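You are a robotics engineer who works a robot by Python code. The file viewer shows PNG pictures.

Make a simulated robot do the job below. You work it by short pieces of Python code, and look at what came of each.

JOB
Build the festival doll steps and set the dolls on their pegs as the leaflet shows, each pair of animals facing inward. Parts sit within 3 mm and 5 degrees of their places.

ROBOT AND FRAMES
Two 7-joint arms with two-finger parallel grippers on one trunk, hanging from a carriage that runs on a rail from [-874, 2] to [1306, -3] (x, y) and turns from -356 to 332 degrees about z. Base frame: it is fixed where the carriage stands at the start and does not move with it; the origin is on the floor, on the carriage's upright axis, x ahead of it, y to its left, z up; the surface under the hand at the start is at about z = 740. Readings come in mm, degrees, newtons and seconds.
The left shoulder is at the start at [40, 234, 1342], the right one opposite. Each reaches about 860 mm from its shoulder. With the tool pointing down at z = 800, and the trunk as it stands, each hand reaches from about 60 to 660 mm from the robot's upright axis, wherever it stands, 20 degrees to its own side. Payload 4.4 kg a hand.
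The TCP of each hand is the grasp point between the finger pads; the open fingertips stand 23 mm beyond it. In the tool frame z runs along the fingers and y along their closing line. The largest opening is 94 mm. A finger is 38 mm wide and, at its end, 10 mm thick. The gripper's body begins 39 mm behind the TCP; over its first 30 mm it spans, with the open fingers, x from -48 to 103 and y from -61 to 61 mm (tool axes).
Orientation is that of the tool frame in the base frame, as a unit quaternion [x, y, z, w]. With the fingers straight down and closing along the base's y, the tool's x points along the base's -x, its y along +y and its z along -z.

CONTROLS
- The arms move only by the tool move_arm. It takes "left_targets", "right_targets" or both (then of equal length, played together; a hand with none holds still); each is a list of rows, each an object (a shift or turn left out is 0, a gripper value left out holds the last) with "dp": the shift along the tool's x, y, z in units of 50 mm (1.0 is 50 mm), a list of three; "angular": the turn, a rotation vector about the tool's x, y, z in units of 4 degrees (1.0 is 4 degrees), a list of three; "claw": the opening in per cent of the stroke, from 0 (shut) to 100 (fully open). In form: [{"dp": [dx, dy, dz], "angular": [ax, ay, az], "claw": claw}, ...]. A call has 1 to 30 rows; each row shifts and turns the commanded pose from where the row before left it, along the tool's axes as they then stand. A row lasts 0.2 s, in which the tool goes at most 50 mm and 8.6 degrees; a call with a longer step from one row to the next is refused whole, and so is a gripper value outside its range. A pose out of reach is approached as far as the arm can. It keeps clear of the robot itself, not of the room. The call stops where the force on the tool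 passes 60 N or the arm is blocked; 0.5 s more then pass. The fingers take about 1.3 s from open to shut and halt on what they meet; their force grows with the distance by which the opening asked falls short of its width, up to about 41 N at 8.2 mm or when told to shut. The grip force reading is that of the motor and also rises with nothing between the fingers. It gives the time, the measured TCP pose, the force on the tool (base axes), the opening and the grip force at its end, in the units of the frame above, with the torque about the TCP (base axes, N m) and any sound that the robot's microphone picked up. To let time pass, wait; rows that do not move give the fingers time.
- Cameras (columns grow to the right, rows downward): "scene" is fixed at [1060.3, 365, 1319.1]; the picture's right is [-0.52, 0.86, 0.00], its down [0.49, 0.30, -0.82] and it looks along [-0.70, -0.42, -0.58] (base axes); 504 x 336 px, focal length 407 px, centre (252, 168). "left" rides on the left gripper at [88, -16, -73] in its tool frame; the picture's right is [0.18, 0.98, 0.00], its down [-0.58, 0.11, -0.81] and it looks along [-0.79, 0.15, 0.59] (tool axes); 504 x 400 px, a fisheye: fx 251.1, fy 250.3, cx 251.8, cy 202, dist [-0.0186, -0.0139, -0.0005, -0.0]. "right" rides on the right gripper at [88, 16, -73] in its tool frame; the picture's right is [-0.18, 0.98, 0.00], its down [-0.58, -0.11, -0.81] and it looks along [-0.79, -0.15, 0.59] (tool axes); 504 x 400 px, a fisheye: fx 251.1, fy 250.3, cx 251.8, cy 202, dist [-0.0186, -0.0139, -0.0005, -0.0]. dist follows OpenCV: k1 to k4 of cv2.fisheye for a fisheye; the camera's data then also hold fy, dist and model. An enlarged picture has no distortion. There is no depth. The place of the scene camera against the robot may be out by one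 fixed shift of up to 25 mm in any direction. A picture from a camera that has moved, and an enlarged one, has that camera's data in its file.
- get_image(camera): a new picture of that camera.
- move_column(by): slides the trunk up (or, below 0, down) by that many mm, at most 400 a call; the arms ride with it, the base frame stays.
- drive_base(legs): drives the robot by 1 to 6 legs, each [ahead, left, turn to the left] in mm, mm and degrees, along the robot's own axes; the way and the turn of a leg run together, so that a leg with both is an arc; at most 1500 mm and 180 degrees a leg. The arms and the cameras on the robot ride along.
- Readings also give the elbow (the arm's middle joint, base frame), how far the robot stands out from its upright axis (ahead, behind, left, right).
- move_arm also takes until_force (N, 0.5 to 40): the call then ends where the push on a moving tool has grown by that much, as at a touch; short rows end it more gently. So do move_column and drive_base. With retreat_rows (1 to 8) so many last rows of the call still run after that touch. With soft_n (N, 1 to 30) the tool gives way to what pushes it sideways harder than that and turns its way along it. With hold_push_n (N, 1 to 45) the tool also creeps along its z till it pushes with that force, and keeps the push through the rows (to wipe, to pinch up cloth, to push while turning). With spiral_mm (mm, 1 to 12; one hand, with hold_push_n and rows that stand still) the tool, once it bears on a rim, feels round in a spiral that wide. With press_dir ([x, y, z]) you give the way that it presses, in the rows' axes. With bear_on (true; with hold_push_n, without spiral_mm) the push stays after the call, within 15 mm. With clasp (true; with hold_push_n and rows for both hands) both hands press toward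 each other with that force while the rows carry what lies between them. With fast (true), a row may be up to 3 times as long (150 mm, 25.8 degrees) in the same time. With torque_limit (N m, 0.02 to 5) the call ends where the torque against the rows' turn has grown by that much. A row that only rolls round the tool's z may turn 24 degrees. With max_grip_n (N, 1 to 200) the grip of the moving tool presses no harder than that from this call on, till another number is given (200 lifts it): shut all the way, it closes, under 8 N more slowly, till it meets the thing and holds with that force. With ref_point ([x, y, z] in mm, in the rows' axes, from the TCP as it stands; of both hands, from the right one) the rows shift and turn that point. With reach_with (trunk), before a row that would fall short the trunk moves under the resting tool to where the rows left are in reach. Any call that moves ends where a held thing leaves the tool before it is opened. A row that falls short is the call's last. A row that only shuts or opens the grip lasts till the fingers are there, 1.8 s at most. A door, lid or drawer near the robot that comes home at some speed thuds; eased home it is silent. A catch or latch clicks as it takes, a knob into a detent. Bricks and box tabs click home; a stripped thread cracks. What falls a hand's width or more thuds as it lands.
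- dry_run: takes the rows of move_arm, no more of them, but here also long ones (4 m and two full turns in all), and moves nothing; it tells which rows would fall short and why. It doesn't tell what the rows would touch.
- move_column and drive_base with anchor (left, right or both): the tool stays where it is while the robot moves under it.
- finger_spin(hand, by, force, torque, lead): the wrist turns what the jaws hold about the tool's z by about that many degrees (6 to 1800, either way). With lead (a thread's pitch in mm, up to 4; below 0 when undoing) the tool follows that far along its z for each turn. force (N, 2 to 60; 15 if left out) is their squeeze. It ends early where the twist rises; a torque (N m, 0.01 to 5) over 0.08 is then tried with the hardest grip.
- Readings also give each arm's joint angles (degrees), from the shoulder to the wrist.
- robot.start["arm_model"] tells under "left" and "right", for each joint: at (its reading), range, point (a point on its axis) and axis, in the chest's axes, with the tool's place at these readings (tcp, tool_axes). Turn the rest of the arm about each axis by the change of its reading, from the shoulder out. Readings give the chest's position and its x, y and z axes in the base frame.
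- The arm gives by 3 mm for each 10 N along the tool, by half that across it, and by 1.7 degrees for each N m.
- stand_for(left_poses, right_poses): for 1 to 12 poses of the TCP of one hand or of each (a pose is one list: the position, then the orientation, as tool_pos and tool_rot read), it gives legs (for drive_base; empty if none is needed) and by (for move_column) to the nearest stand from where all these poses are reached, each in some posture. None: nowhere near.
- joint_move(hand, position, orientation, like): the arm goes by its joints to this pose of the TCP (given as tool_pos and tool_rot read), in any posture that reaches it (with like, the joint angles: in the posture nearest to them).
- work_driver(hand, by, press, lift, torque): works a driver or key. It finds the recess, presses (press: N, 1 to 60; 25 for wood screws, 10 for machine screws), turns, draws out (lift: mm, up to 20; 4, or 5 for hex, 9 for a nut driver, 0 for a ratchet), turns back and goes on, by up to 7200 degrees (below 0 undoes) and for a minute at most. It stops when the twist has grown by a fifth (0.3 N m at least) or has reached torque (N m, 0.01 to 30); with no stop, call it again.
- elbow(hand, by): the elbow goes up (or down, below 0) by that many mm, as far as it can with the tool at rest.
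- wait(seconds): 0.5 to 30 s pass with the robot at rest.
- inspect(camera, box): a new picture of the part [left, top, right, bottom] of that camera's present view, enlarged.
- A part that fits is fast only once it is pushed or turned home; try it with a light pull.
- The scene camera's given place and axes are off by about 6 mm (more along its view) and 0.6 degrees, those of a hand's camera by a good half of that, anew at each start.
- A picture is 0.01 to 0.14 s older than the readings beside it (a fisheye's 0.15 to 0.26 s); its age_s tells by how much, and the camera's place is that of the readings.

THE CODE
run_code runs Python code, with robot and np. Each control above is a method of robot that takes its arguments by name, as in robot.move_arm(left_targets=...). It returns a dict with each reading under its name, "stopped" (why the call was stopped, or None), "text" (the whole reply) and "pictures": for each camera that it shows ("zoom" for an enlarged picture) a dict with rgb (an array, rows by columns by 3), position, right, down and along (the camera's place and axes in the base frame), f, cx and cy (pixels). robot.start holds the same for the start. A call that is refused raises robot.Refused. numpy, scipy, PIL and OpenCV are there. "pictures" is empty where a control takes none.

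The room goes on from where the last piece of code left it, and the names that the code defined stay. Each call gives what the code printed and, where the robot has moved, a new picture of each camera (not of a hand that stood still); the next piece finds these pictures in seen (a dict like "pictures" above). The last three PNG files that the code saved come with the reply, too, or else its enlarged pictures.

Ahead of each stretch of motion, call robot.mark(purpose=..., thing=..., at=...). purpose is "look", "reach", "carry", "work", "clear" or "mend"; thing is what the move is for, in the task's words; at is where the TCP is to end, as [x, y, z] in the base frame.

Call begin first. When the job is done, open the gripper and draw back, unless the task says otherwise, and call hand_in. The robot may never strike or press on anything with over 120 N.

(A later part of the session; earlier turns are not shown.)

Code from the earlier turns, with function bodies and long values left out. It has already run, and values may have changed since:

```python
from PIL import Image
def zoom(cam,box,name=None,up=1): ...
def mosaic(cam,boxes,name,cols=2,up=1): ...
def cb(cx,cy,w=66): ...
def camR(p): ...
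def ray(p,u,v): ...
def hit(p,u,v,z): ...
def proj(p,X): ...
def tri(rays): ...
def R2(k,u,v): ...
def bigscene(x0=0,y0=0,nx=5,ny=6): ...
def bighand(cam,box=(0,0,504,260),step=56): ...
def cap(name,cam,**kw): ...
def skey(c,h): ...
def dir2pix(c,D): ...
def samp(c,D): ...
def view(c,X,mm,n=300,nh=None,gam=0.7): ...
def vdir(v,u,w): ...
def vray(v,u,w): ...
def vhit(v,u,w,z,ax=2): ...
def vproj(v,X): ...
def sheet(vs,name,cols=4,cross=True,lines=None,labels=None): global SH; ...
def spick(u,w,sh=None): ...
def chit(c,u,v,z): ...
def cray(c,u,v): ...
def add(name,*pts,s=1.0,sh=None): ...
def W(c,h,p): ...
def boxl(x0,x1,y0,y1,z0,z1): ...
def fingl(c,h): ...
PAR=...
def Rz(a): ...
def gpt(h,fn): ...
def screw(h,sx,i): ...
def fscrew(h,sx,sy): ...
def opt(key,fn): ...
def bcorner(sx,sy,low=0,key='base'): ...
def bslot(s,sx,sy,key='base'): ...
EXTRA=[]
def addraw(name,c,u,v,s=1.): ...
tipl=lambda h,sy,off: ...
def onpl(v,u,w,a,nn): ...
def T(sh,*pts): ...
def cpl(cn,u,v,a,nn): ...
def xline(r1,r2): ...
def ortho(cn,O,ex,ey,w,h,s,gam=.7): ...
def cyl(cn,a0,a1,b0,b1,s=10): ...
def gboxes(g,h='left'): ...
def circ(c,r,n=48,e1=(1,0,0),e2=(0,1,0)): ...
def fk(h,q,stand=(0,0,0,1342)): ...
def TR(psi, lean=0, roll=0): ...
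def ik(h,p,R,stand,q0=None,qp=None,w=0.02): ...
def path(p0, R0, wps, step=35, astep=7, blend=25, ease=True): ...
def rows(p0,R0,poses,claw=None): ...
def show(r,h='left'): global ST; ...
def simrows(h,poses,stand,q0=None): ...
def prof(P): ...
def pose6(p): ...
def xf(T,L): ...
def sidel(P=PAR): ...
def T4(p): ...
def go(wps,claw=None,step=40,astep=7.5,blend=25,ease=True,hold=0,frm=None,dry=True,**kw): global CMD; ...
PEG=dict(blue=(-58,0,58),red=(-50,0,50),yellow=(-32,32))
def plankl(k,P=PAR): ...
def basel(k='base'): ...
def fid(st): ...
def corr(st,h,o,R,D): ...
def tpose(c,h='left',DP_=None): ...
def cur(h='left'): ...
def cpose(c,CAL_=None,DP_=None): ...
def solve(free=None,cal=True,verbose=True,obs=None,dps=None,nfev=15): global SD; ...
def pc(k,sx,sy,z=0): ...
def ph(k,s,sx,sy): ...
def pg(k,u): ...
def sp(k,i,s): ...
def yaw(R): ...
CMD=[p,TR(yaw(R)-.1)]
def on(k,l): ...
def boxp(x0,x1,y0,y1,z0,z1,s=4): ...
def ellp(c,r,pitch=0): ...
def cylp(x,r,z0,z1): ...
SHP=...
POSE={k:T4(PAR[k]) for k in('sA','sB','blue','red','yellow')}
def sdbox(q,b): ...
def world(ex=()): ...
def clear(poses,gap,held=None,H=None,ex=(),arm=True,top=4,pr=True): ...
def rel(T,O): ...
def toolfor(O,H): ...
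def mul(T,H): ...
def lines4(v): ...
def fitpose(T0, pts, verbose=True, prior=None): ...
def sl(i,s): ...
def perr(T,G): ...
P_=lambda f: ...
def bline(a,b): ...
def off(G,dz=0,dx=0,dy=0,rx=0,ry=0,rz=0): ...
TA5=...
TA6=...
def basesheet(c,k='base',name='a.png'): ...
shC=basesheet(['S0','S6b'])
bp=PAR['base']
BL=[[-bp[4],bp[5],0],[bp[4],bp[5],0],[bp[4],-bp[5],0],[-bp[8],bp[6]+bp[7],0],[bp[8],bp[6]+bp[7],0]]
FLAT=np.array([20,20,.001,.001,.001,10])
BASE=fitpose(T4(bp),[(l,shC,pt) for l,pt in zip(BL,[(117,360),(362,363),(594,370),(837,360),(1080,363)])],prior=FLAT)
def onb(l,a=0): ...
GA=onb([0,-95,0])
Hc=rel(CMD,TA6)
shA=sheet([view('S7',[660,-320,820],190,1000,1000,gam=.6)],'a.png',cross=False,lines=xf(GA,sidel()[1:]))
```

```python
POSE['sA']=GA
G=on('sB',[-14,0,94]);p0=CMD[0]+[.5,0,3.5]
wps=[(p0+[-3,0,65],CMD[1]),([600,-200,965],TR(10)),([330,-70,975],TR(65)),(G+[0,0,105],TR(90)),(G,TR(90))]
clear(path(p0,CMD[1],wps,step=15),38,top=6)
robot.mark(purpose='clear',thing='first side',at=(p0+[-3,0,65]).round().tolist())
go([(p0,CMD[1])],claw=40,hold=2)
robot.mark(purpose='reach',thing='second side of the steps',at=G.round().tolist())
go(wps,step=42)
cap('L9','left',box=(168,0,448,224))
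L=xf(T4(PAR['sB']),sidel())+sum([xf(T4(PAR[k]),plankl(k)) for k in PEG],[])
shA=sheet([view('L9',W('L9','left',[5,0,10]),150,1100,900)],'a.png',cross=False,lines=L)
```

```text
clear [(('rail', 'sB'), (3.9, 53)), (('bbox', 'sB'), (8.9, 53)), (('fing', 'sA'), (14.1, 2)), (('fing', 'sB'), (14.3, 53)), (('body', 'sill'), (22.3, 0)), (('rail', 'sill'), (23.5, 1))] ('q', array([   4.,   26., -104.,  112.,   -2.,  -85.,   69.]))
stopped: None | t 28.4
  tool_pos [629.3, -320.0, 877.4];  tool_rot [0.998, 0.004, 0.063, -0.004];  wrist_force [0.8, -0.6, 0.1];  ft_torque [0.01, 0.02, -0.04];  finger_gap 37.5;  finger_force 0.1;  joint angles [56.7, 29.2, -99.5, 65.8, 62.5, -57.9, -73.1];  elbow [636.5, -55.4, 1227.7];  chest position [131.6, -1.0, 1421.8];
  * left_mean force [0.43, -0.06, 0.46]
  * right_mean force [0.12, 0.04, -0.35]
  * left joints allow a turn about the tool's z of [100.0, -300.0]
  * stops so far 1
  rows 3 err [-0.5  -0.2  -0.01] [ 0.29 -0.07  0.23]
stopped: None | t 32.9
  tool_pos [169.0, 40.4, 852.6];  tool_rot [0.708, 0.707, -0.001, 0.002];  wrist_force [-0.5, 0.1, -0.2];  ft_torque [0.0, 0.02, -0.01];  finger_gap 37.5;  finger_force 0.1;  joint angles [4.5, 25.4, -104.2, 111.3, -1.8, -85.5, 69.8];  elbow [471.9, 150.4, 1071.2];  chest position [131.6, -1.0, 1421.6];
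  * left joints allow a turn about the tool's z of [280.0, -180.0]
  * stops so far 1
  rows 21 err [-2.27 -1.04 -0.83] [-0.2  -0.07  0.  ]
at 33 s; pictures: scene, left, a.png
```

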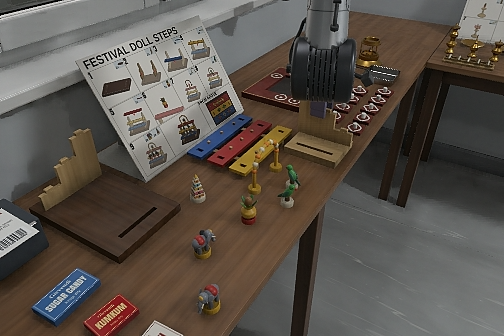

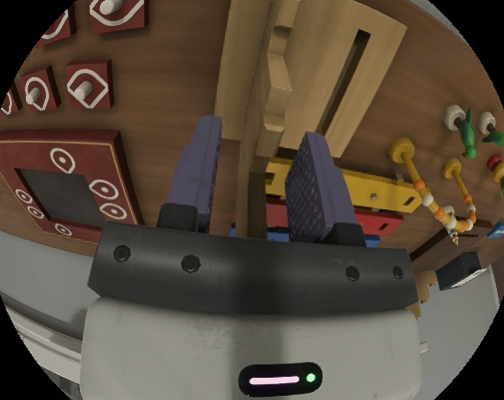

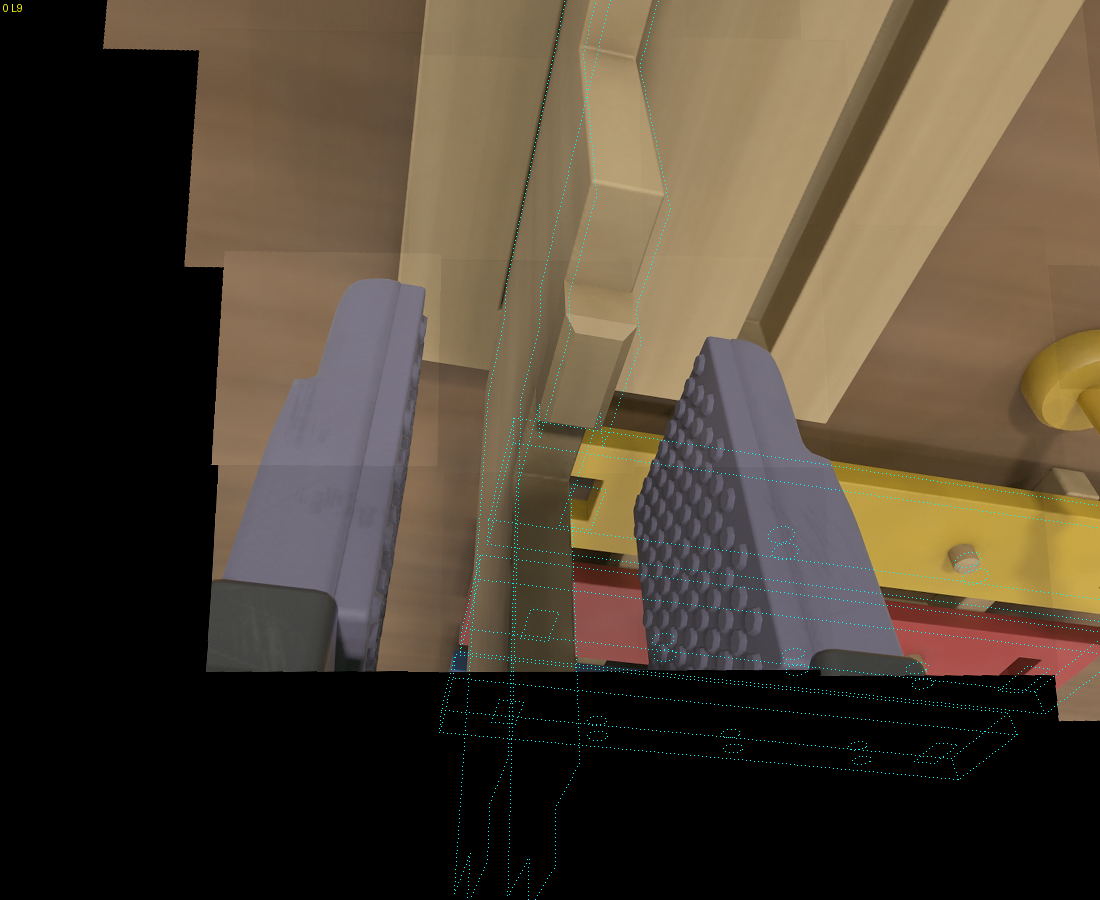

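```python
for f,pt in[(sp('sB',7,1),(519,472)),(sp('sB',7,-1),(569,479)),(sp('sB',12,1),(592,182)),(sp('sB',12,-1),(664,193)),(sp('sB',13,1),(581,46)),(sp('sB',13,-1),(636,57)),(pg('yellow',32),(967,565))]: add(f,pt,sh=shA,s=2)
solve(verbose=False);p,R=cur();G=on('sB',[-14,0,94]);print(perr((p,R),(G,TR(90))))
d=G-p;d[1:]=0
assert abs(d[0])<3
go([(CMD[0]+d,CMD[1])],claw=0,hold=5)
H=rel(cur(),T4(PAR['sB']))
robot.mark(purpose='carry',thing='second side into the near slot of the base',at=onb([-14,95,95])[0].round().tolist())
i0=robot.get_image(camera='left')['pictures']['left']['rgb']
go([(CMD[0]+[0,0,22],CMD[1])],step=4,ease=False,until_force=10)
i1=robot.get_image(camera='left')['pictures']['left']['rgb']
Image.fromarray(np.hstack([i0,i1])).save('a.png')
```

```text
n 203 rms 0.91 bad []
[-2.25 -0.87  3.07 -0.26 -0.14  0.01]
stopped: None | t 34.2
  tool_pos [171.3, 38.6, 852.7];  tool_rot [0.708, 0.707, -0.002, 0.001];  wrist_force [-0.3, 0.4, 0.3];  ft_torque [-0.01, 0.01, -0.02];  finger_gap 8.8;  finger_force 41.3;  joint angles [4.6, 25.7, -104.2, 111.5, -1.7, -85.4, 69.7];  elbow [472.6, 153.6, 1070.7];  chest position [131.6, -0.9, 1421.5];
  * left_mean force [-0.04, 0.16, 0.05]
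  * right_mean force [0.0, 0.15, 0.06]
  * left joints allow a turn about the tool's z of [280.0, -180.0]
  * stops so far 1
  rows 6 err [-2.22 -2.68  0.07] [-0.18  0.13 -0.  ]
stopped: None | t 35.9
  tool_pos [171.8, 39.3, 876.1];  tool_rot [0.708, 0.707, -0.001, 0.002];  wrist_force [-0.7, -0.2, -0.9];  ft_torque [0.0, 0.0, 0.02];  finger_gap 8.8;  finger_force 40.9;  joint angles [4.4, 26.3, -103.9, 115.8, -1.9, -89.1, 69.2];  elbow [475.9, 154.3, 1071.5];  chest position [131.6, -1.0, 1421.5];
  * left joints allow a turn about the tool's z of [280.0, -180.0]
  * stops so far 1
  rows 6 err [-1.7  -2.01  1.47] [-0.18 -0.03 -0.  ]
at 36 s; pictures: scene, left, a.png
```

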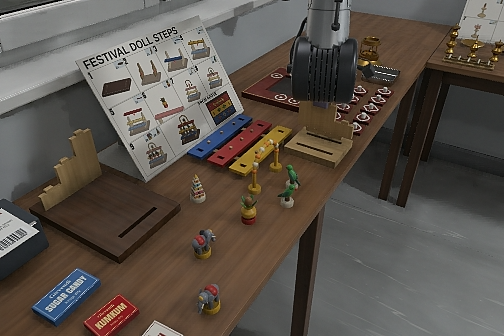

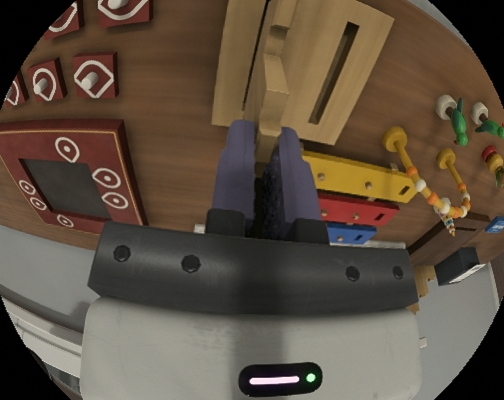

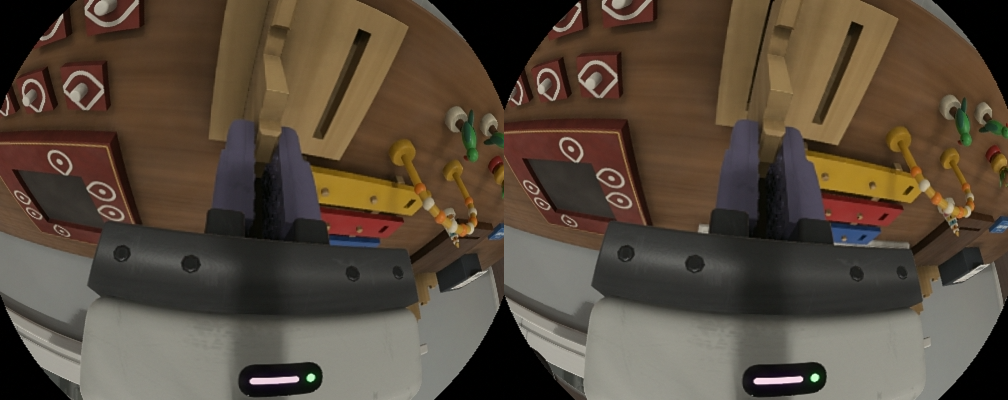

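```python
H=(np.array([15.5,0,96.5]),np.diag([1.,-1,-1]))
GB=onb([0,95,0]);tp,tR=toolfor(GB,H);p0=CMD[0]
wps=[(p0+[5,-10,60],CMD[1]),([240,-55,995],TR(80)),([420,-135,995],TR(40)),(tp+[-10,0,95],TR(3)),(tp+[0,0,24],tR)]
o=clear(path(*CMD,wps,step=15)[2:],9,'sB',H,top=6)
assert o[0][1][0]>5 and o[2][1][0]>15
go(wps,step=35)
cap('S10','scene',x0=50,y0=56,nx=2,ny=4);cap('L10','left',box=(112,0,448,168))
def screwl(c,sx=1): return [W(c,'left',[[sx*PAR['scr'][0],np.sign(i)*PAR['scr'][abs(i)],PAR['scr'][3]]]) for i in(-2,-1,1,2)]
def basel():
    p=PAR['base'];return xf(BASE,boxl(-p[4],p[4],-p[5],p[5],0,0)[:1]+[boxl(-p[8],p[8],s*p[6]-p[7],s*p[6]+p[7],0,0)[0] for s in(-1,1)])
shA=sheet([view('S10',[660,-130,850],250,1200,1200,gam=.6)],'a.png',cross=False,lines=basel()+xf(mul(cur(),H),sidel()[1:])+screwl('S10'))
shB=sheet([view('L10',[645,-150,770],330,1200,800,gam=.6)],'b.png',cross=False,lines=basel())
```

```text
clear [(('sB', 'base'), (6.5, 44)), (('sB', 'rack'), (31.8, 0)), (('sB', 'arch'), (46.6, 16)), (('sB', 'yellow'), (48.2, 0)), (('sB', 'tower'), (63.7, 29)), (('sB', 'printer'), (87.5, 44))] ('q', array([ 49.,  56., -99.,  91.,  60., -50., -74.]))
stopped: None | t 40.6
  tool_pos [650.2, -130.2, 879.3];  tool_rot [1.0, 0.008, 0.0, -0.001];  wrist_force [-0.9, 0.5, -1.5];  ft_torque [-0.02, -0.01, -0.01];  finger_gap 8.8;  finger_force 40.8;  joint angles [49.7, 55.5, -99.9, 91.4, 59.9, -49.7, -73.0];  elbow [691.0, 105.3, 1266.1];  chest position [131.6, -1.0, 1421.6];
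  * left joints allow a turn about the tool's z of [110.0, -260.0]
  * stops so far 1
  rows 21 err [ 0.   -0.22 -0.16] [0.18 0.05 0.41]
at 41 s; pictures: scene, left, a.png, b.png
```

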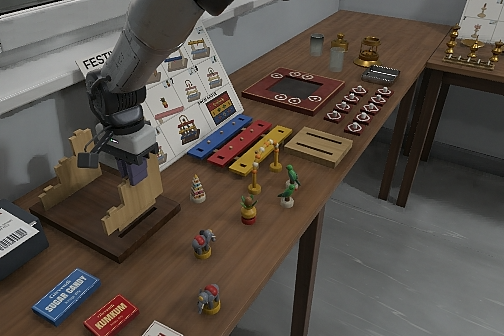

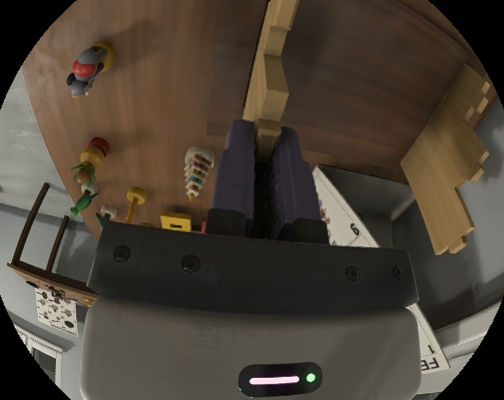

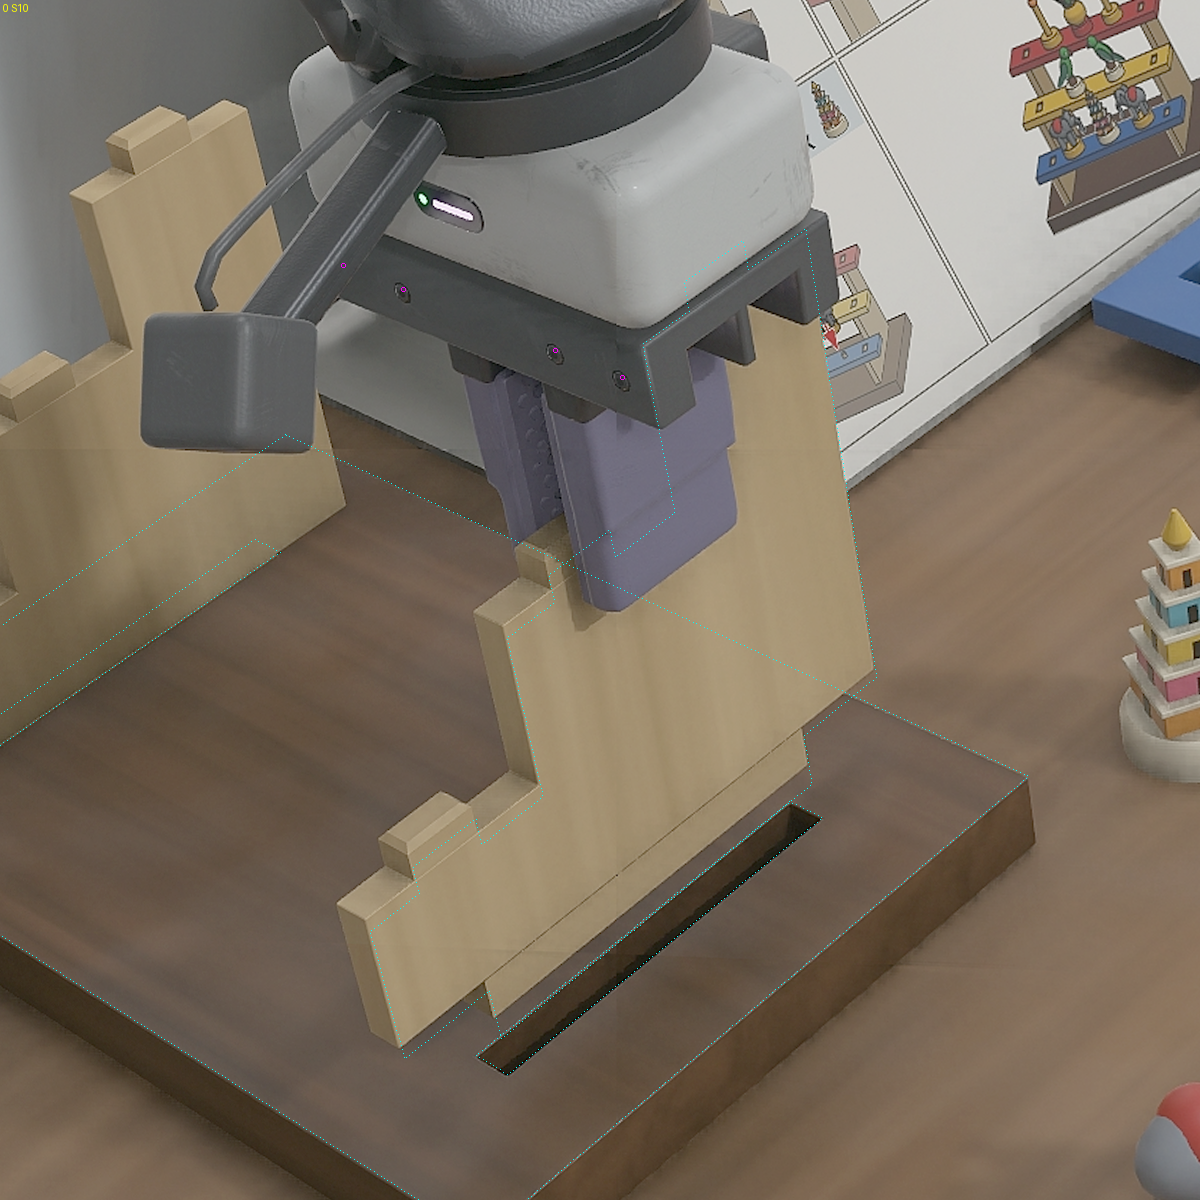

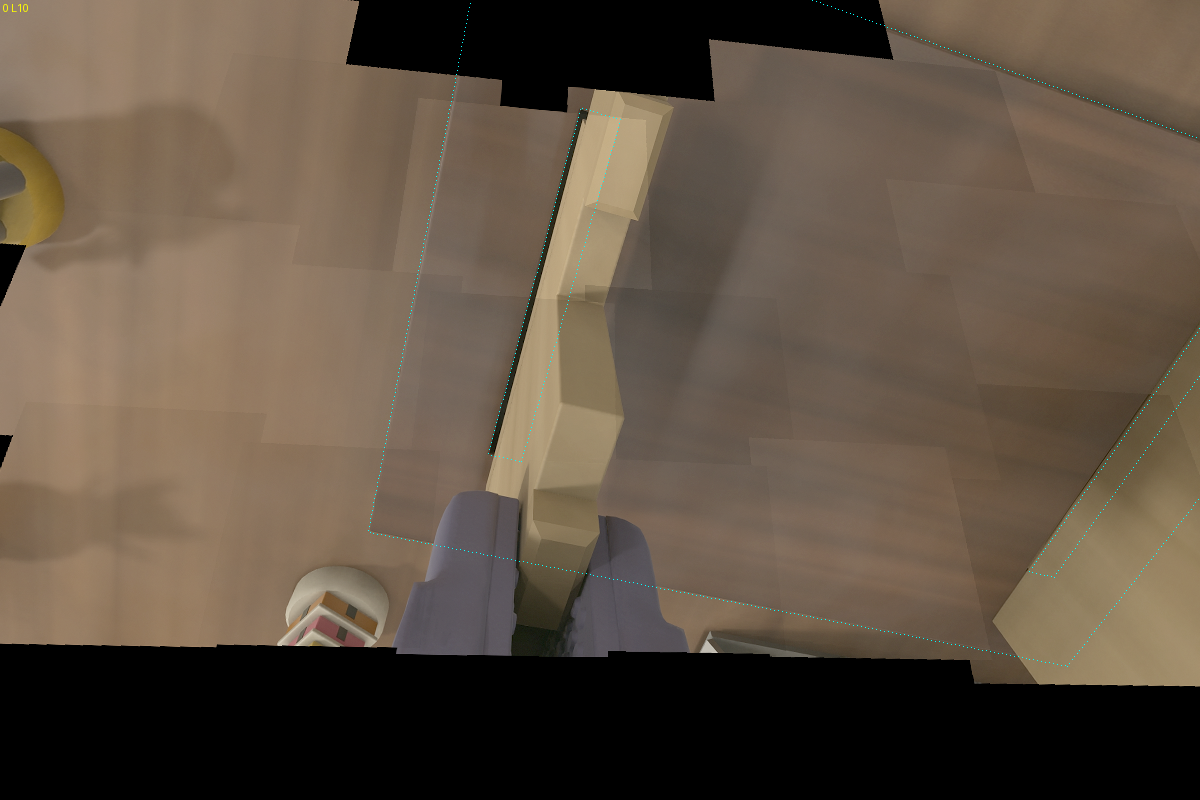

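```python
for i,pt in zip((1,-1,-2),((402,292),(554,353),(620,380))): add(screw('left',1,i),pt,sh=shA)
PAR['b1']=np.array([*BASE[0][:2],yaw(BASE[1]),BASE[0][2]]);EXTRA.append(lambda P:(P['b1'][3]-P['base'][3])/.02)
for f,pt in[(bcorner(-1,1,key='b1'),(1028,777)),(bslot(1,-1,1,'b1'),(822,819)),(bslot(1,-1,-1,'b1'),(790,803)),(bslot(1,1,1,'b1'),(508,1076)),(bslot(1,1,-1,'b1'),(476,1057))]: add(f,pt,sh=shA)
for f,pt in[(bcorner(-1,1,key='b1'),(369,532)),(bslot(1,-1,1,'b1'),(489,454)),(bslot(1,1,1,'b1'),(580,110))]: add(f,pt,sh=shB,s=1.5)
solve(verbose=False);BASE=T4(PAR['b1']);GB=onb([0,95,0])
TB=fitpose(mul(cur(),H),[(sl(0,1),shA,(874,667)),(sl(12,1),shA,(504,624)),(sl(12,-1),shA,(474,611)),(sl(13,1),shA,(538,785)),(sl(18,1),shA,(368,921)),(sl(18,-1),shA,(338,903)),(sl(19,1),shA,(401,1048)),(sl(12,-1),shB,(624,417)),(sl(12,1),shB,(562,402)),(sl(13,1),shB,(558,295))])
print(perr(TB,GB),rel(cur(),TB)[0],perr(cur(),CMD))
```

```text
n 214 rms 0.9 bad []
fit [-0.15  0.12  3.35  0.23 -0.24  0.19] +- [0.15 0.19 0.18 0.12 0.06 0.08] res [0.9 1.8 0.5 2.9 3.5 1.7 0.4 0.8 1.5 0.8]
[ 0.26  0.42 27.65  0.37 -0.12  0.53] [15.35 -0.13 93.15] [ 0.75 -0.03  0.03  0.14  0.12  0.39]
at 41 s; pictures: none, as the robot has not moved
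```

```python
Hc=rel(CMD,TB)
wps=[toolfor(off(GB,17),Hc),toolfor(off(GB,-4),Hc)];endp=wps[-1]
r=go(wps,step=4,astep=1,blend=2,ease=False,hold=2,until_force=5)
cap('S11','scene',x0=20,y0=112,nx=2,ny=3)
shA=sheet([view('S11',[665,-200,820],300,1400,1100,gam=.6)],'a.png',cross=False,lines=basel()[:1]+xf(GB,sidel()[1:])+xf(onb([0,-95,0]),sidel()[1:]))
```

```text
stopped: stopped in row 6 (left hand): the force on the tool changed by as much as was asked; the commanded pose now lies on the row's line, as far along as the tool got | t 42.3
  tool_pos [650.4, -130.6, 864.3];  tool_rot [1.0, 0.002, -0.001, 0.005];  wrist_force [-0.5, -0.4, 0.2];  ft_torque [0.03, 0.01, -0.01];  finger_gap 8.8;  finger_force 41.2;  joint angles [48.3, 54.3, -99.9, 88.7, 59.8, -47.4, -74.2];  elbow [687.0, 100.9, 1252.2];  chest position [131.6, -0.9, 1421.6];
  * left joints allow a turn about the tool's z of [110.0, -330.0]
  * stops so far 1
  * stopped in row 6 (left hand) the force on the tool changed by as much as was asked; the commanded pose now lies on the row's line, as far along as the tool got
  rows 10 err [ 0.5  -0.83 16.43] [-0.15  0.06  0.24]
at 42 s; pictures: scene, left, a.png
```

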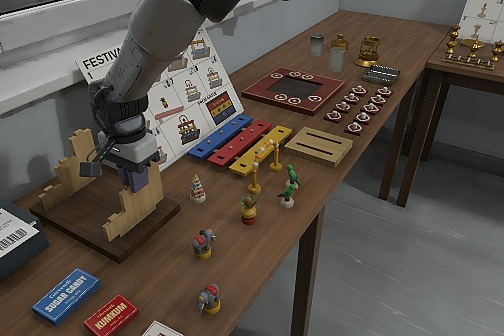

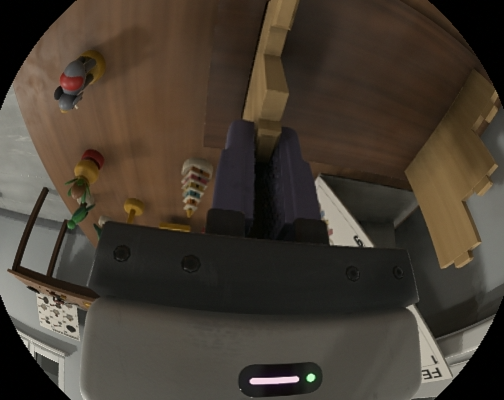

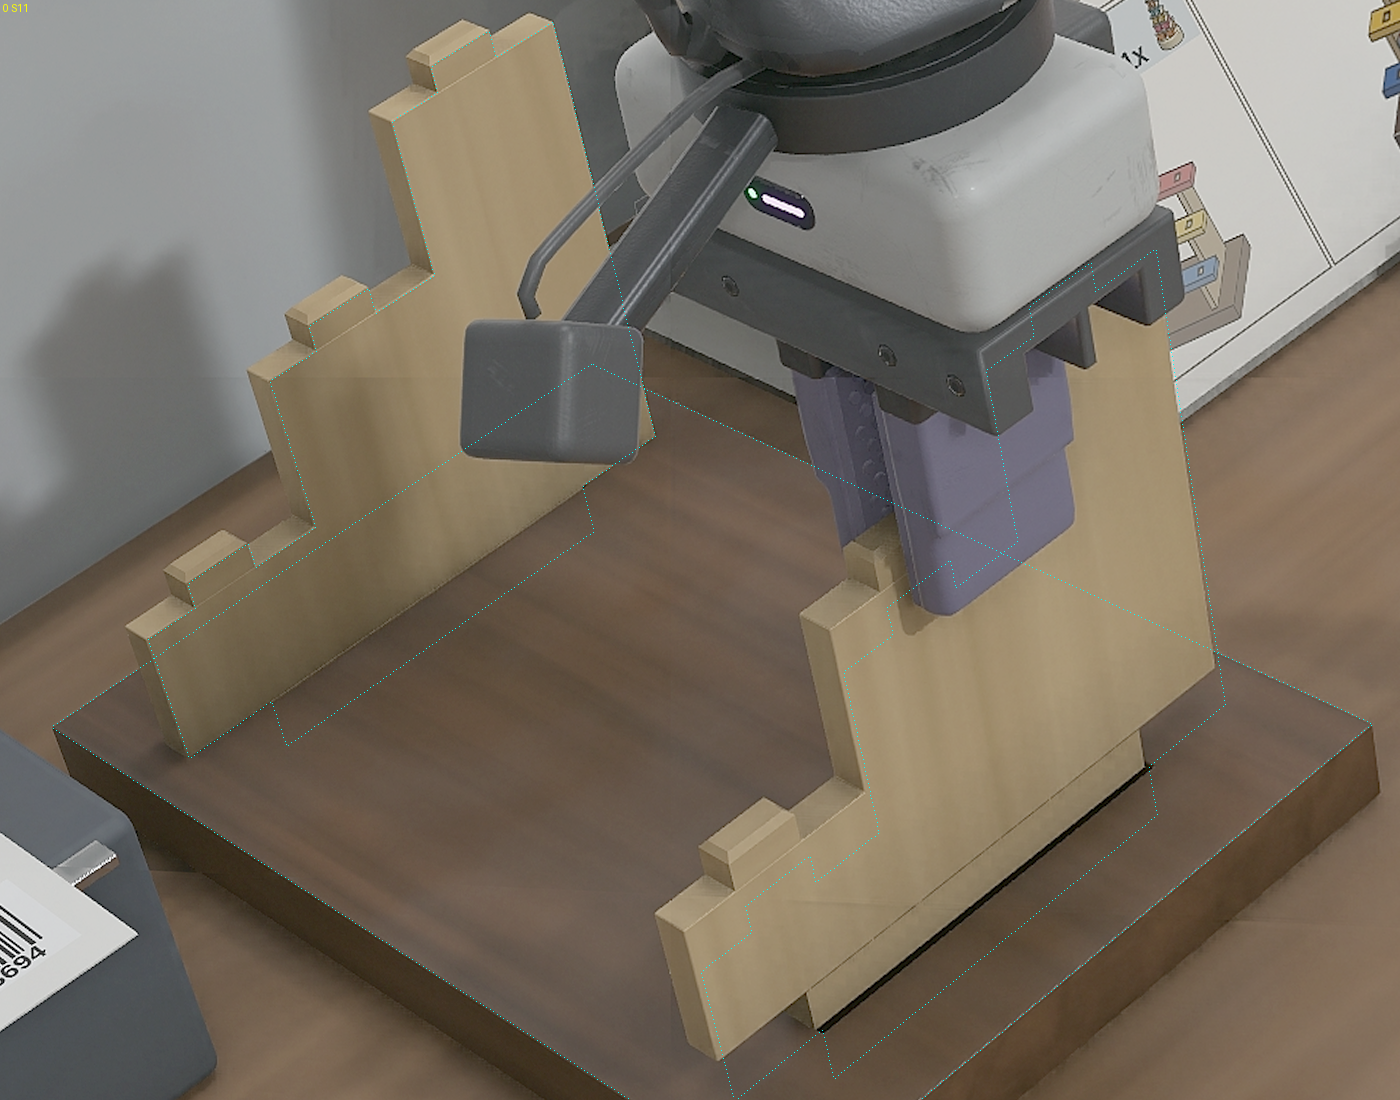

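```python
cap('L11','left',box=(168,0,336,168))
shC=sheet([view('S11',X,36,500,gam=.6) for X in(onb([-50,99,3])[0],onb([50,97,3])[0])],'a.png',cross=False,lines=basel())
shB=sheet([view('L11',[645,-130,770],220,800,900,gam=.6)],'b.png',cross=False,lines=basel())
for i,pt in zip((1,-1,-2),((729,286),(886,355),(956,385))): add(screw('left',1,i),pt,sh=shA)
```

```text
at 42 s; pictures: a.png, b.png
```

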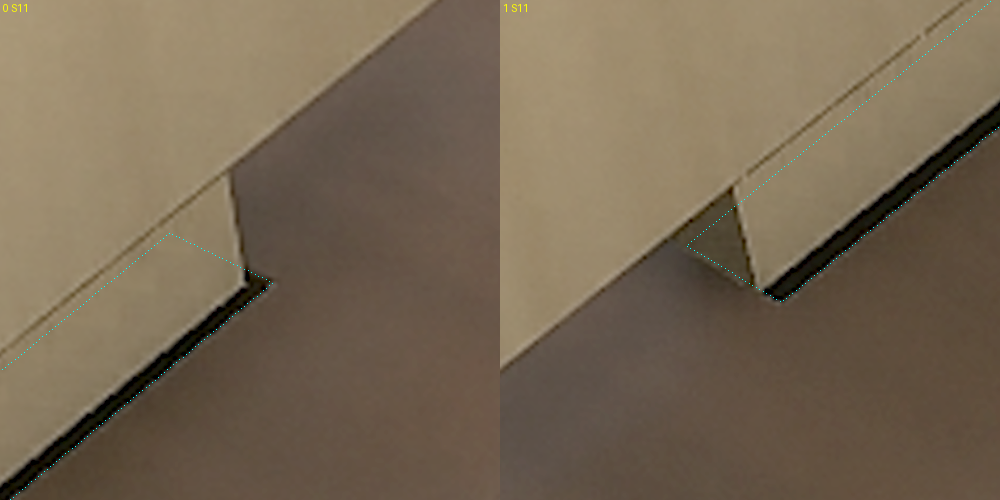

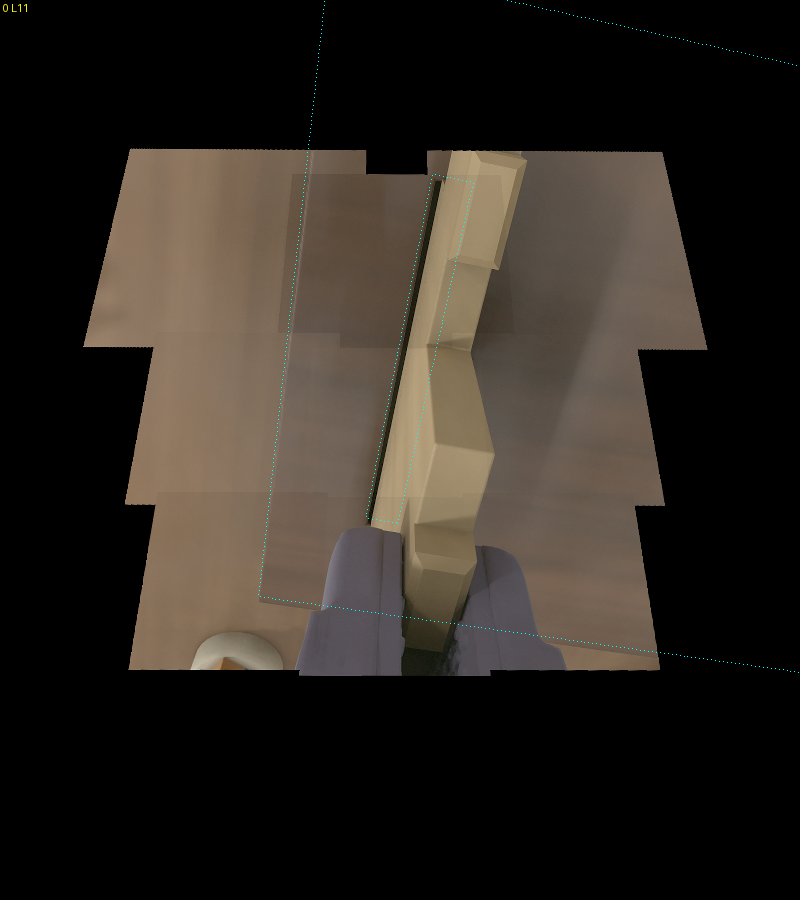

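```python
for f,pt in[(bcorner(-1,1,key='b1'),(260,601)),(bslot(1,-1,1,'b1'),(367,524)),(bslot(1,1,1,'b1'),(435,180))]: add(f,pt,sh=shB,s=1.5)
solve(verbose=False);BASE=T4(PAR['b1']);GB=onb([0,95,0])
TB2=fitpose(off(GB,12),[(sl(0,1),shA,(1215,666)),(sl(12,1),shA,(830,629)),(sl(12,-1),shA,(800,615)),(sl(13,1),shA,(863,791)),(sl(18,1),shA,(684,931)),(sl(18,-1),shA,(654,913)),(sl(19,1),shA,(718,1061)),(sl(12,-1),shB,(494,454)),(sl(12,1),shB,(436,442)),(sl(13,1),shB,(427,345))])
print(perr(TB2,GB),rel(cur(),TB2)[0],perr(cur(),CMD))
for pt in[(247,287),(760,292),(230,171),(736,184)]:
    v,a,b=spick(*pt,shC);X=onpl(v,a,b,TB2[0]+TB2[1][:,1]*4.4,TB2[1][:,1]);print(pt,TB2[1].T@(X-TB2[0]),GB[1].T@(X-GB[0]))
```

```text
n 220 rms 0.9 bad []
fit [ 0.95 -0.8  -0.56 -0.53  0.02 -0.22] +- [0.15 0.2  0.18 0.12 0.06 0.08] res [0.4 1.2 1.6 2.9 0.7 1.4 1.4 0.2 1.3 0.5]
[ 0.95 -0.8  11.44 -0.53  0.02 -0.22] [15.4   0.1  93.01] [ 0.96  0.71 -1.03  0.    0.    0.06]
(247, 287) [-50.29   4.4  -11.63] [-49.34   3.68  -0.21]
(760, 292) [ 49.98   4.4  -11.14] [50.94  3.29  0.23]
(230, 171) [-50.5    4.4   -0.77] [-49.54   3.78  10.66]
(736, 184) [49.82  4.4  -0.43] [50.78  3.39 10.94]
at 42 s; pictures: none, as the robot has not moved
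```

```python
CMD=list(cur());Hc=rel(CMD,TB2)
wps=[toolfor(off(GB,12.3,rx=-.3),Hc),toolfor(off(GB,-4,rx=-.3),Hc)]
r=go(wps,step=2,astep=1,blend=.1,ease=False,hold=2,until_force=5)
cap('S12','scene',x0=20,y0=112,nx=2,ny=3)
shA=sheet([view('S12',[665,-130,790],170,900,800,gam=.6)],'a.png',cross=False,lines=basel()[:1]+xf(GB,sidel()[1:]))
```

```text
stopped: stopped in row 9 (left hand): the force on the tool changed by as much as was asked; the commanded pose now lies on the row's line, as far along as the tool got | t 44.6
  tool_pos [649.7, -129.8, 854.3];  tool_rot [1.0, 0.003, 0.0, 0.0];  wrist_force [-0.4, 0.8, 0.3];  ft_torque [0.0, 0.1, -0.01];  finger_gap 8.8;  finger_force 40.8;  joint angles [47.5, 52.8, -100.0, 86.6, 60.0, -47.1, -74.6];  elbow [685.5, 95.7, 1248.0];  chest position [131.6, -0.9, 1421.5];
  * left joints allow a turn about the tool's z of [110.0, -330.0]
  * stops so far 1
  * stopped in row 9 (left hand) the force on the tool changed by as much as was asked; the commanded pose now lies on the row's line, as far along as the tool got
  rows 11 err [-0.5  -0.06  6.29] [ 0.34 -0.08 -0.15]
at 45 s; pictures: scene, left, a.png
```

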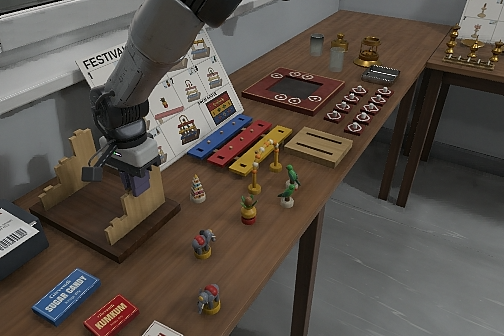

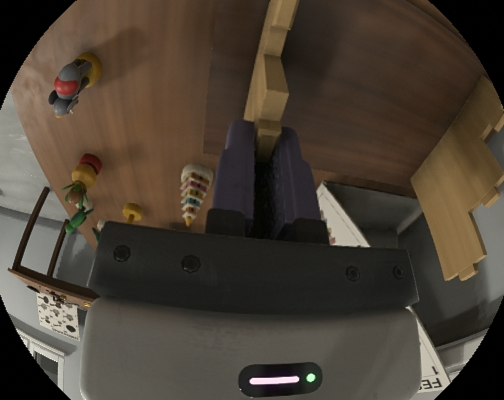

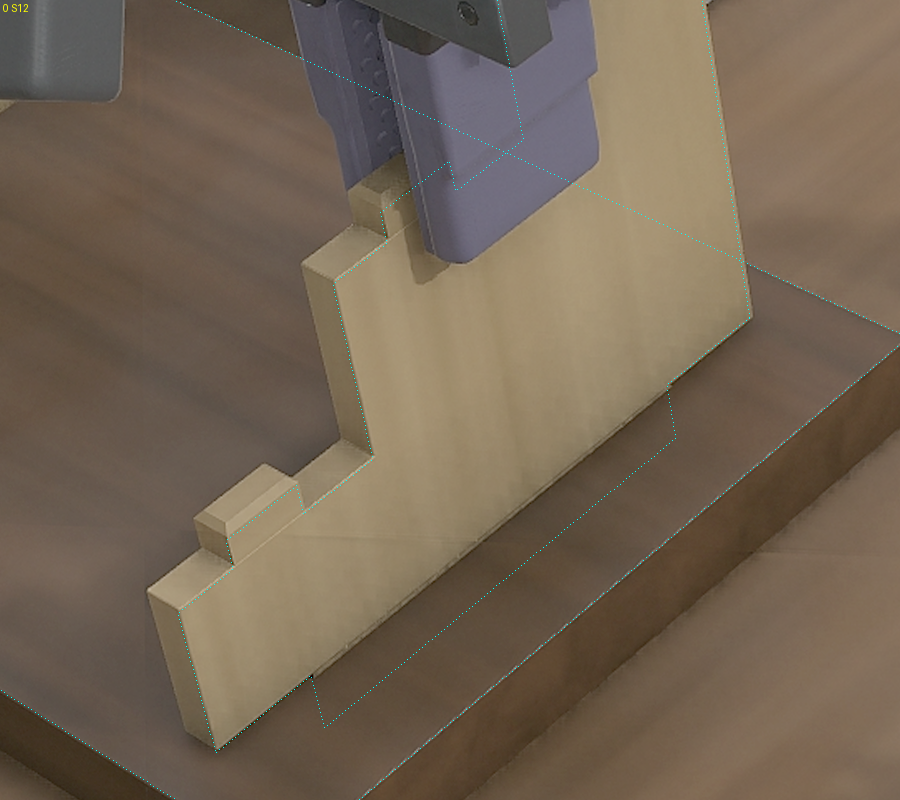

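```python
POSE['sB']=GB;POSE['sA']=onb([0,-95,0])
for k in PEG: POSE[k]=T4(PAR[k])
SHP['side']=SHP['side'][SHP['side'][:,2]>=0]
CMD=[CMD[0],TR(yaw(CMD[1]))]
G=on('blue',[0,0,8]);print(G);p0=CMD[0]
wps=[(p0+[0,0,85],CMD[1]),([480,-140,930],TR(0)),(G+[0,0,90],TR(0)),(G+[0,0,28],TR(0))]
clear(path(*CMD,wps,step=15,blend=[20,40,30]),54,top=6)
robot.mark(purpose='clear',thing='second side',at=(p0+[0,0,85]).round().tolist())
r=show(robot.move_arm(left_targets=[dict(claw=58)]))
robot.mark(purpose='reach',thing='blue step',at=G.round().tolist())
go(wps,step=40,blend=[20,40,30])
cap('L13','left',box=(140,28,420,224));cap('S13','scene',x0=20,y0=112,nx=3,ny=3)
L=sum([xf(T4(PAR[k]),plankl(k)) for k in PEG],[])
shB=sheet([view('L13',W('L13','left',[0,0,30]),200,1100,800)],'b.png',cross=False,lines=L)
shA=sheet([view('S13',[665,-200,820],300,1400,1100,gam=.6)],'a.png',cross=False,lines=basel()[:1]+xf(GB,sidel()[1:])+xf(onb([0,-95,0]),sidel()[1:]))
```

```text
[ 294.19 -186.73  768.14]
clear [(('rail', 'sB'), (10.5, 0)), (('fing', 'leaflet'), (13.6, 35)), (('fing', 'blue'), (13.6, 35)), (('fing', 'red'), (13.6, 35)), (('bbox', 'sB'), (15.5, 0)), (('fing', 'sB'), (21.9, 0))] ('q', array([  33.,   19., -103.,   89.,   31.,  -67.,  -33.]))
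stopped: None | t 45.8
  tool_pos [649.7, -129.9, 854.5];  tool_rot [1.0, 0.003, 0.0, 0.001];  wrist_force [0.2, -0.3, 0.9];  ft_torque [0.0, 0.01, 0.02];  finger_gap 54.3;  finger_force 0.2;  joint angles [47.4, 52.9, -99.9, 86.7, 59.7, -46.9, -74.5];  elbow [683.1, 98.9, 1249.0];  chest position [131.6, -0.9, 1421.6];
  * left_mean force [0.07, -0.09, 0.05]
  * right_mean force [0.06, 0.09, 0.09]
  * left joints allow a turn about the tool's z of [110.0, -330.0]
  * stops so far 1
stopped: None | t 49.3
  tool_pos [293.4, -185.8, 795.1];  tool_rot [1.0, -0.002, 0.001, 0.001];  wrist_force [0.1, -0.5, 0.0];  ft_torque [0.02, 0.04, -0.02];  finger_gap 54.3;  finger_force 0.0;  joint angles [32.7, 18.2, -102.9, 88.5, 30.5, -66.6, -32.6];  elbow [527.1, -19.1, 1109.3];  chest position [131.6, -1.0, 1421.5];
  * left joints allow a turn about the tool's z of [170.0, -260.0]
  * stops so far 1
  rows 15 err [-1.99  0.52 -0.32] [-0.06 -0.03 -0.13]
at 49 s; pictures: scene, left, b.png, a.png
```

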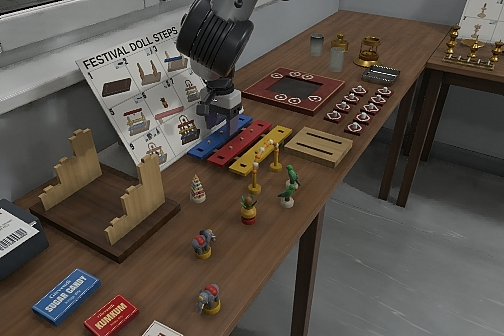

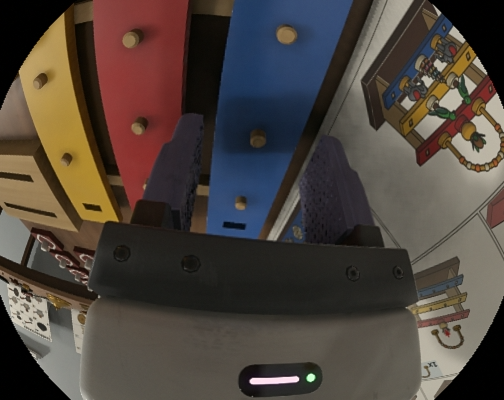

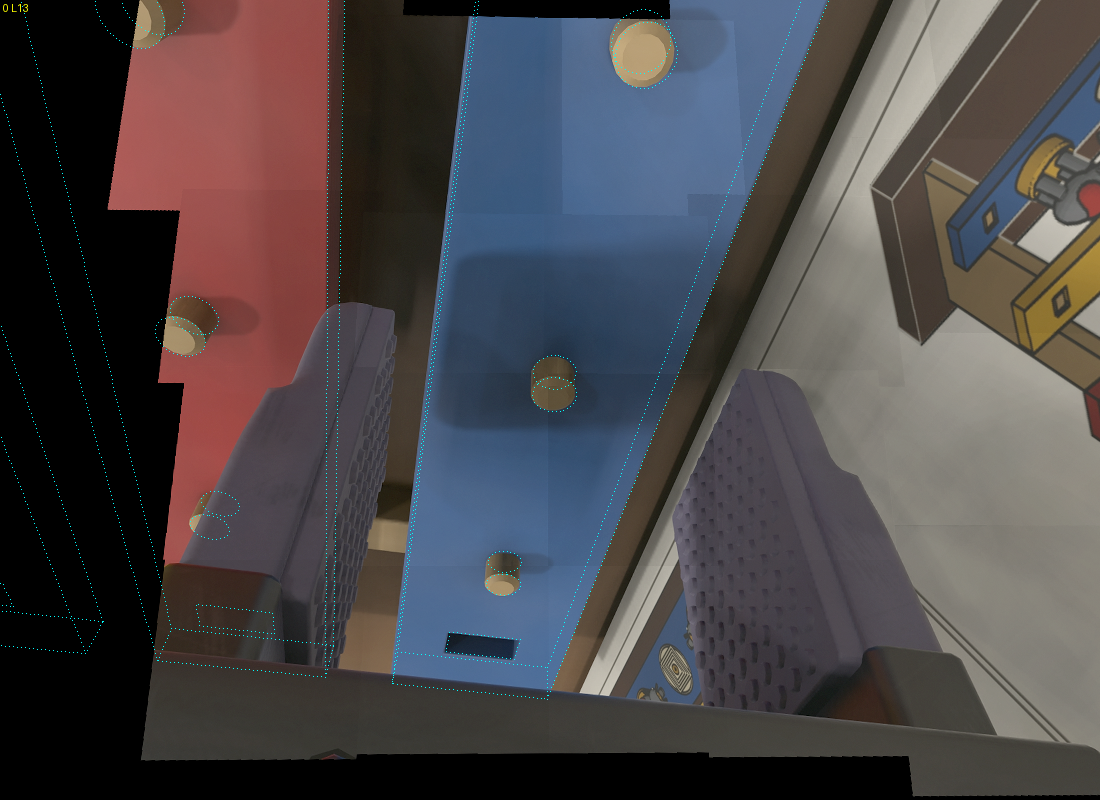

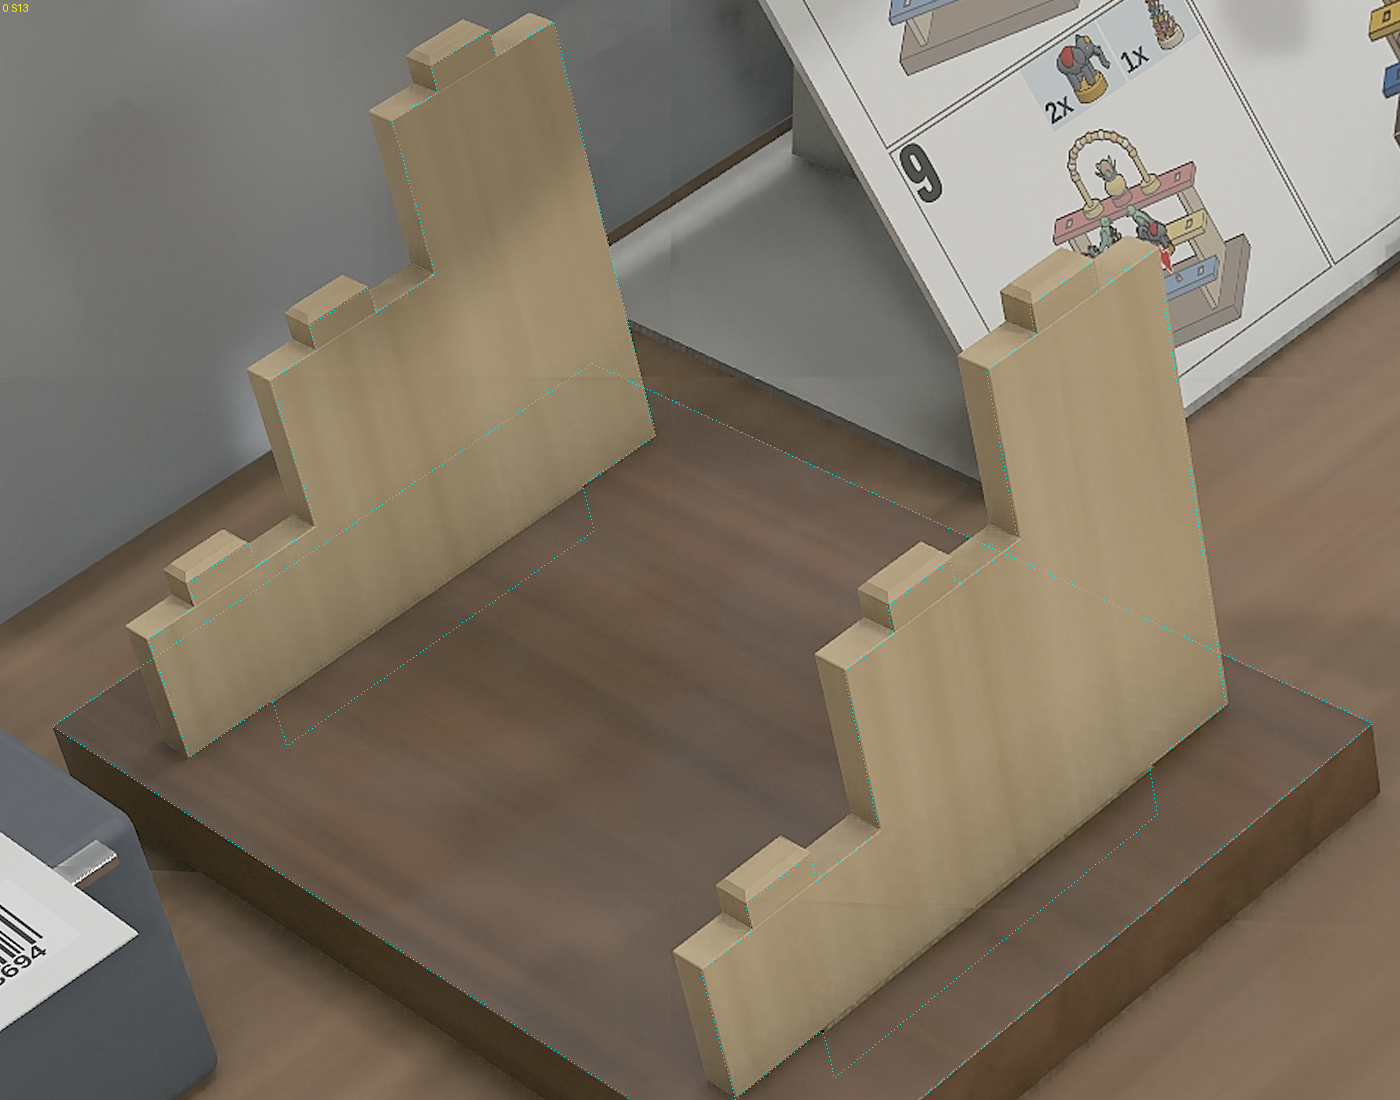

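```python
def fix(target):
    # commanded pose that brings the measured tool to target
    p,R=cur();return CMD[0]+target[0]-p,target[1]@R.T@CMD[1]
PLZ=dict(blue=(52,45.6),yellow=(2,87.6),red=(-48,129.6))
def plgoal(k): return onb([PLZ[k][0],0,PLZ[k][1]],90)
k='blue';G=(on(k,[0,0,8]),TR(PAR[k][2]));H=rel(G,POSE[k]);GP=plgoal(k);tp,tR=toolfor(GP,H)
g=fix(G)
wps=[(g[0]+[0,0,40],g[1]),([330,-150,900],TR(8)),([480,-130,945],TR(40)),([690,-205,945],TR(86)),(tp+[10,0,80],tR),(tp+[6,0,40],tR),(tp+[0,0,20],tR),(tp+[0,0,14],tR)]
o=clear(path(*g,wps,step=12)[4:],46,k,H,top=7)
go([(g[0]+[0,0,18],g[1]),g],step=12,blend=5)
r=show(robot.move_arm(left_targets=[dict(claw=0)]))
```

```text
clear [(('blue', 'sA'), (4.0, 51)), (('blue', 'sB'), (4.0, 51)), (('fing', 'leaflet'), (30.2, 0)), (('fing', 'red'), (33.4, 0)), (('fing', 'printer'), (37.0, 48)), (('cam', 'sB'), (37.5, 51)), (('blue', 'leaflet'), (38.1, 30))] ('q', array([ 40.,  36., -74.,  54.,  65., -55., -13.]))
stopped: None | t 50.5
  tool_pos [296.5, -187.7, 767.2];  tool_rot [1.0, -0.001, 0.001, 0.001];  wrist_force [0.6, -0.1, 0.6];  ft_torque [0.0, 0.0, 0.02];  finger_gap 54.2;  finger_force 0.1;  joint angles [31.2, 16.4, -103.0, 82.0, 30.3, -62.4, -34.5];  elbow [516.0, -18.2, 1104.6];  chest position [131.6, -0.8, 1421.5];
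  * left joints allow a turn about the tool's z of [170.0, -260.0]
  * stops so far 1
  rows 5 err [-0.91 -0.83 -0.54] [-0.12 -0.07  0.  ]
stopped: None | t 51.6
  tool_pos [296.4, -187.8, 767.2];  tool_rot [1.0, -0.001, 0.001, 0.001];  wrist_force [0.6, -0.2, 0.5];  ft_torque [-0.02, -0.03, -0.01];  finger_gap 44.9;  finger_force 40.9;  joint angles [31.2, 16.5, -103.0, 82.0, 30.2, -62.3, -34.4];  elbow [516.0, -18.2, 1104.6];  chest position [131.6, -0.9, 1421.5];
  * left_mean force [0.23, 0.3, -0.02]
  * right_mean force [0.15, 0.21, 0.02]
  * left joints allow a turn about the tool's z of [170.0, -260.0]
  * stops so far 1
at 52 s; pictures: scene, left
```

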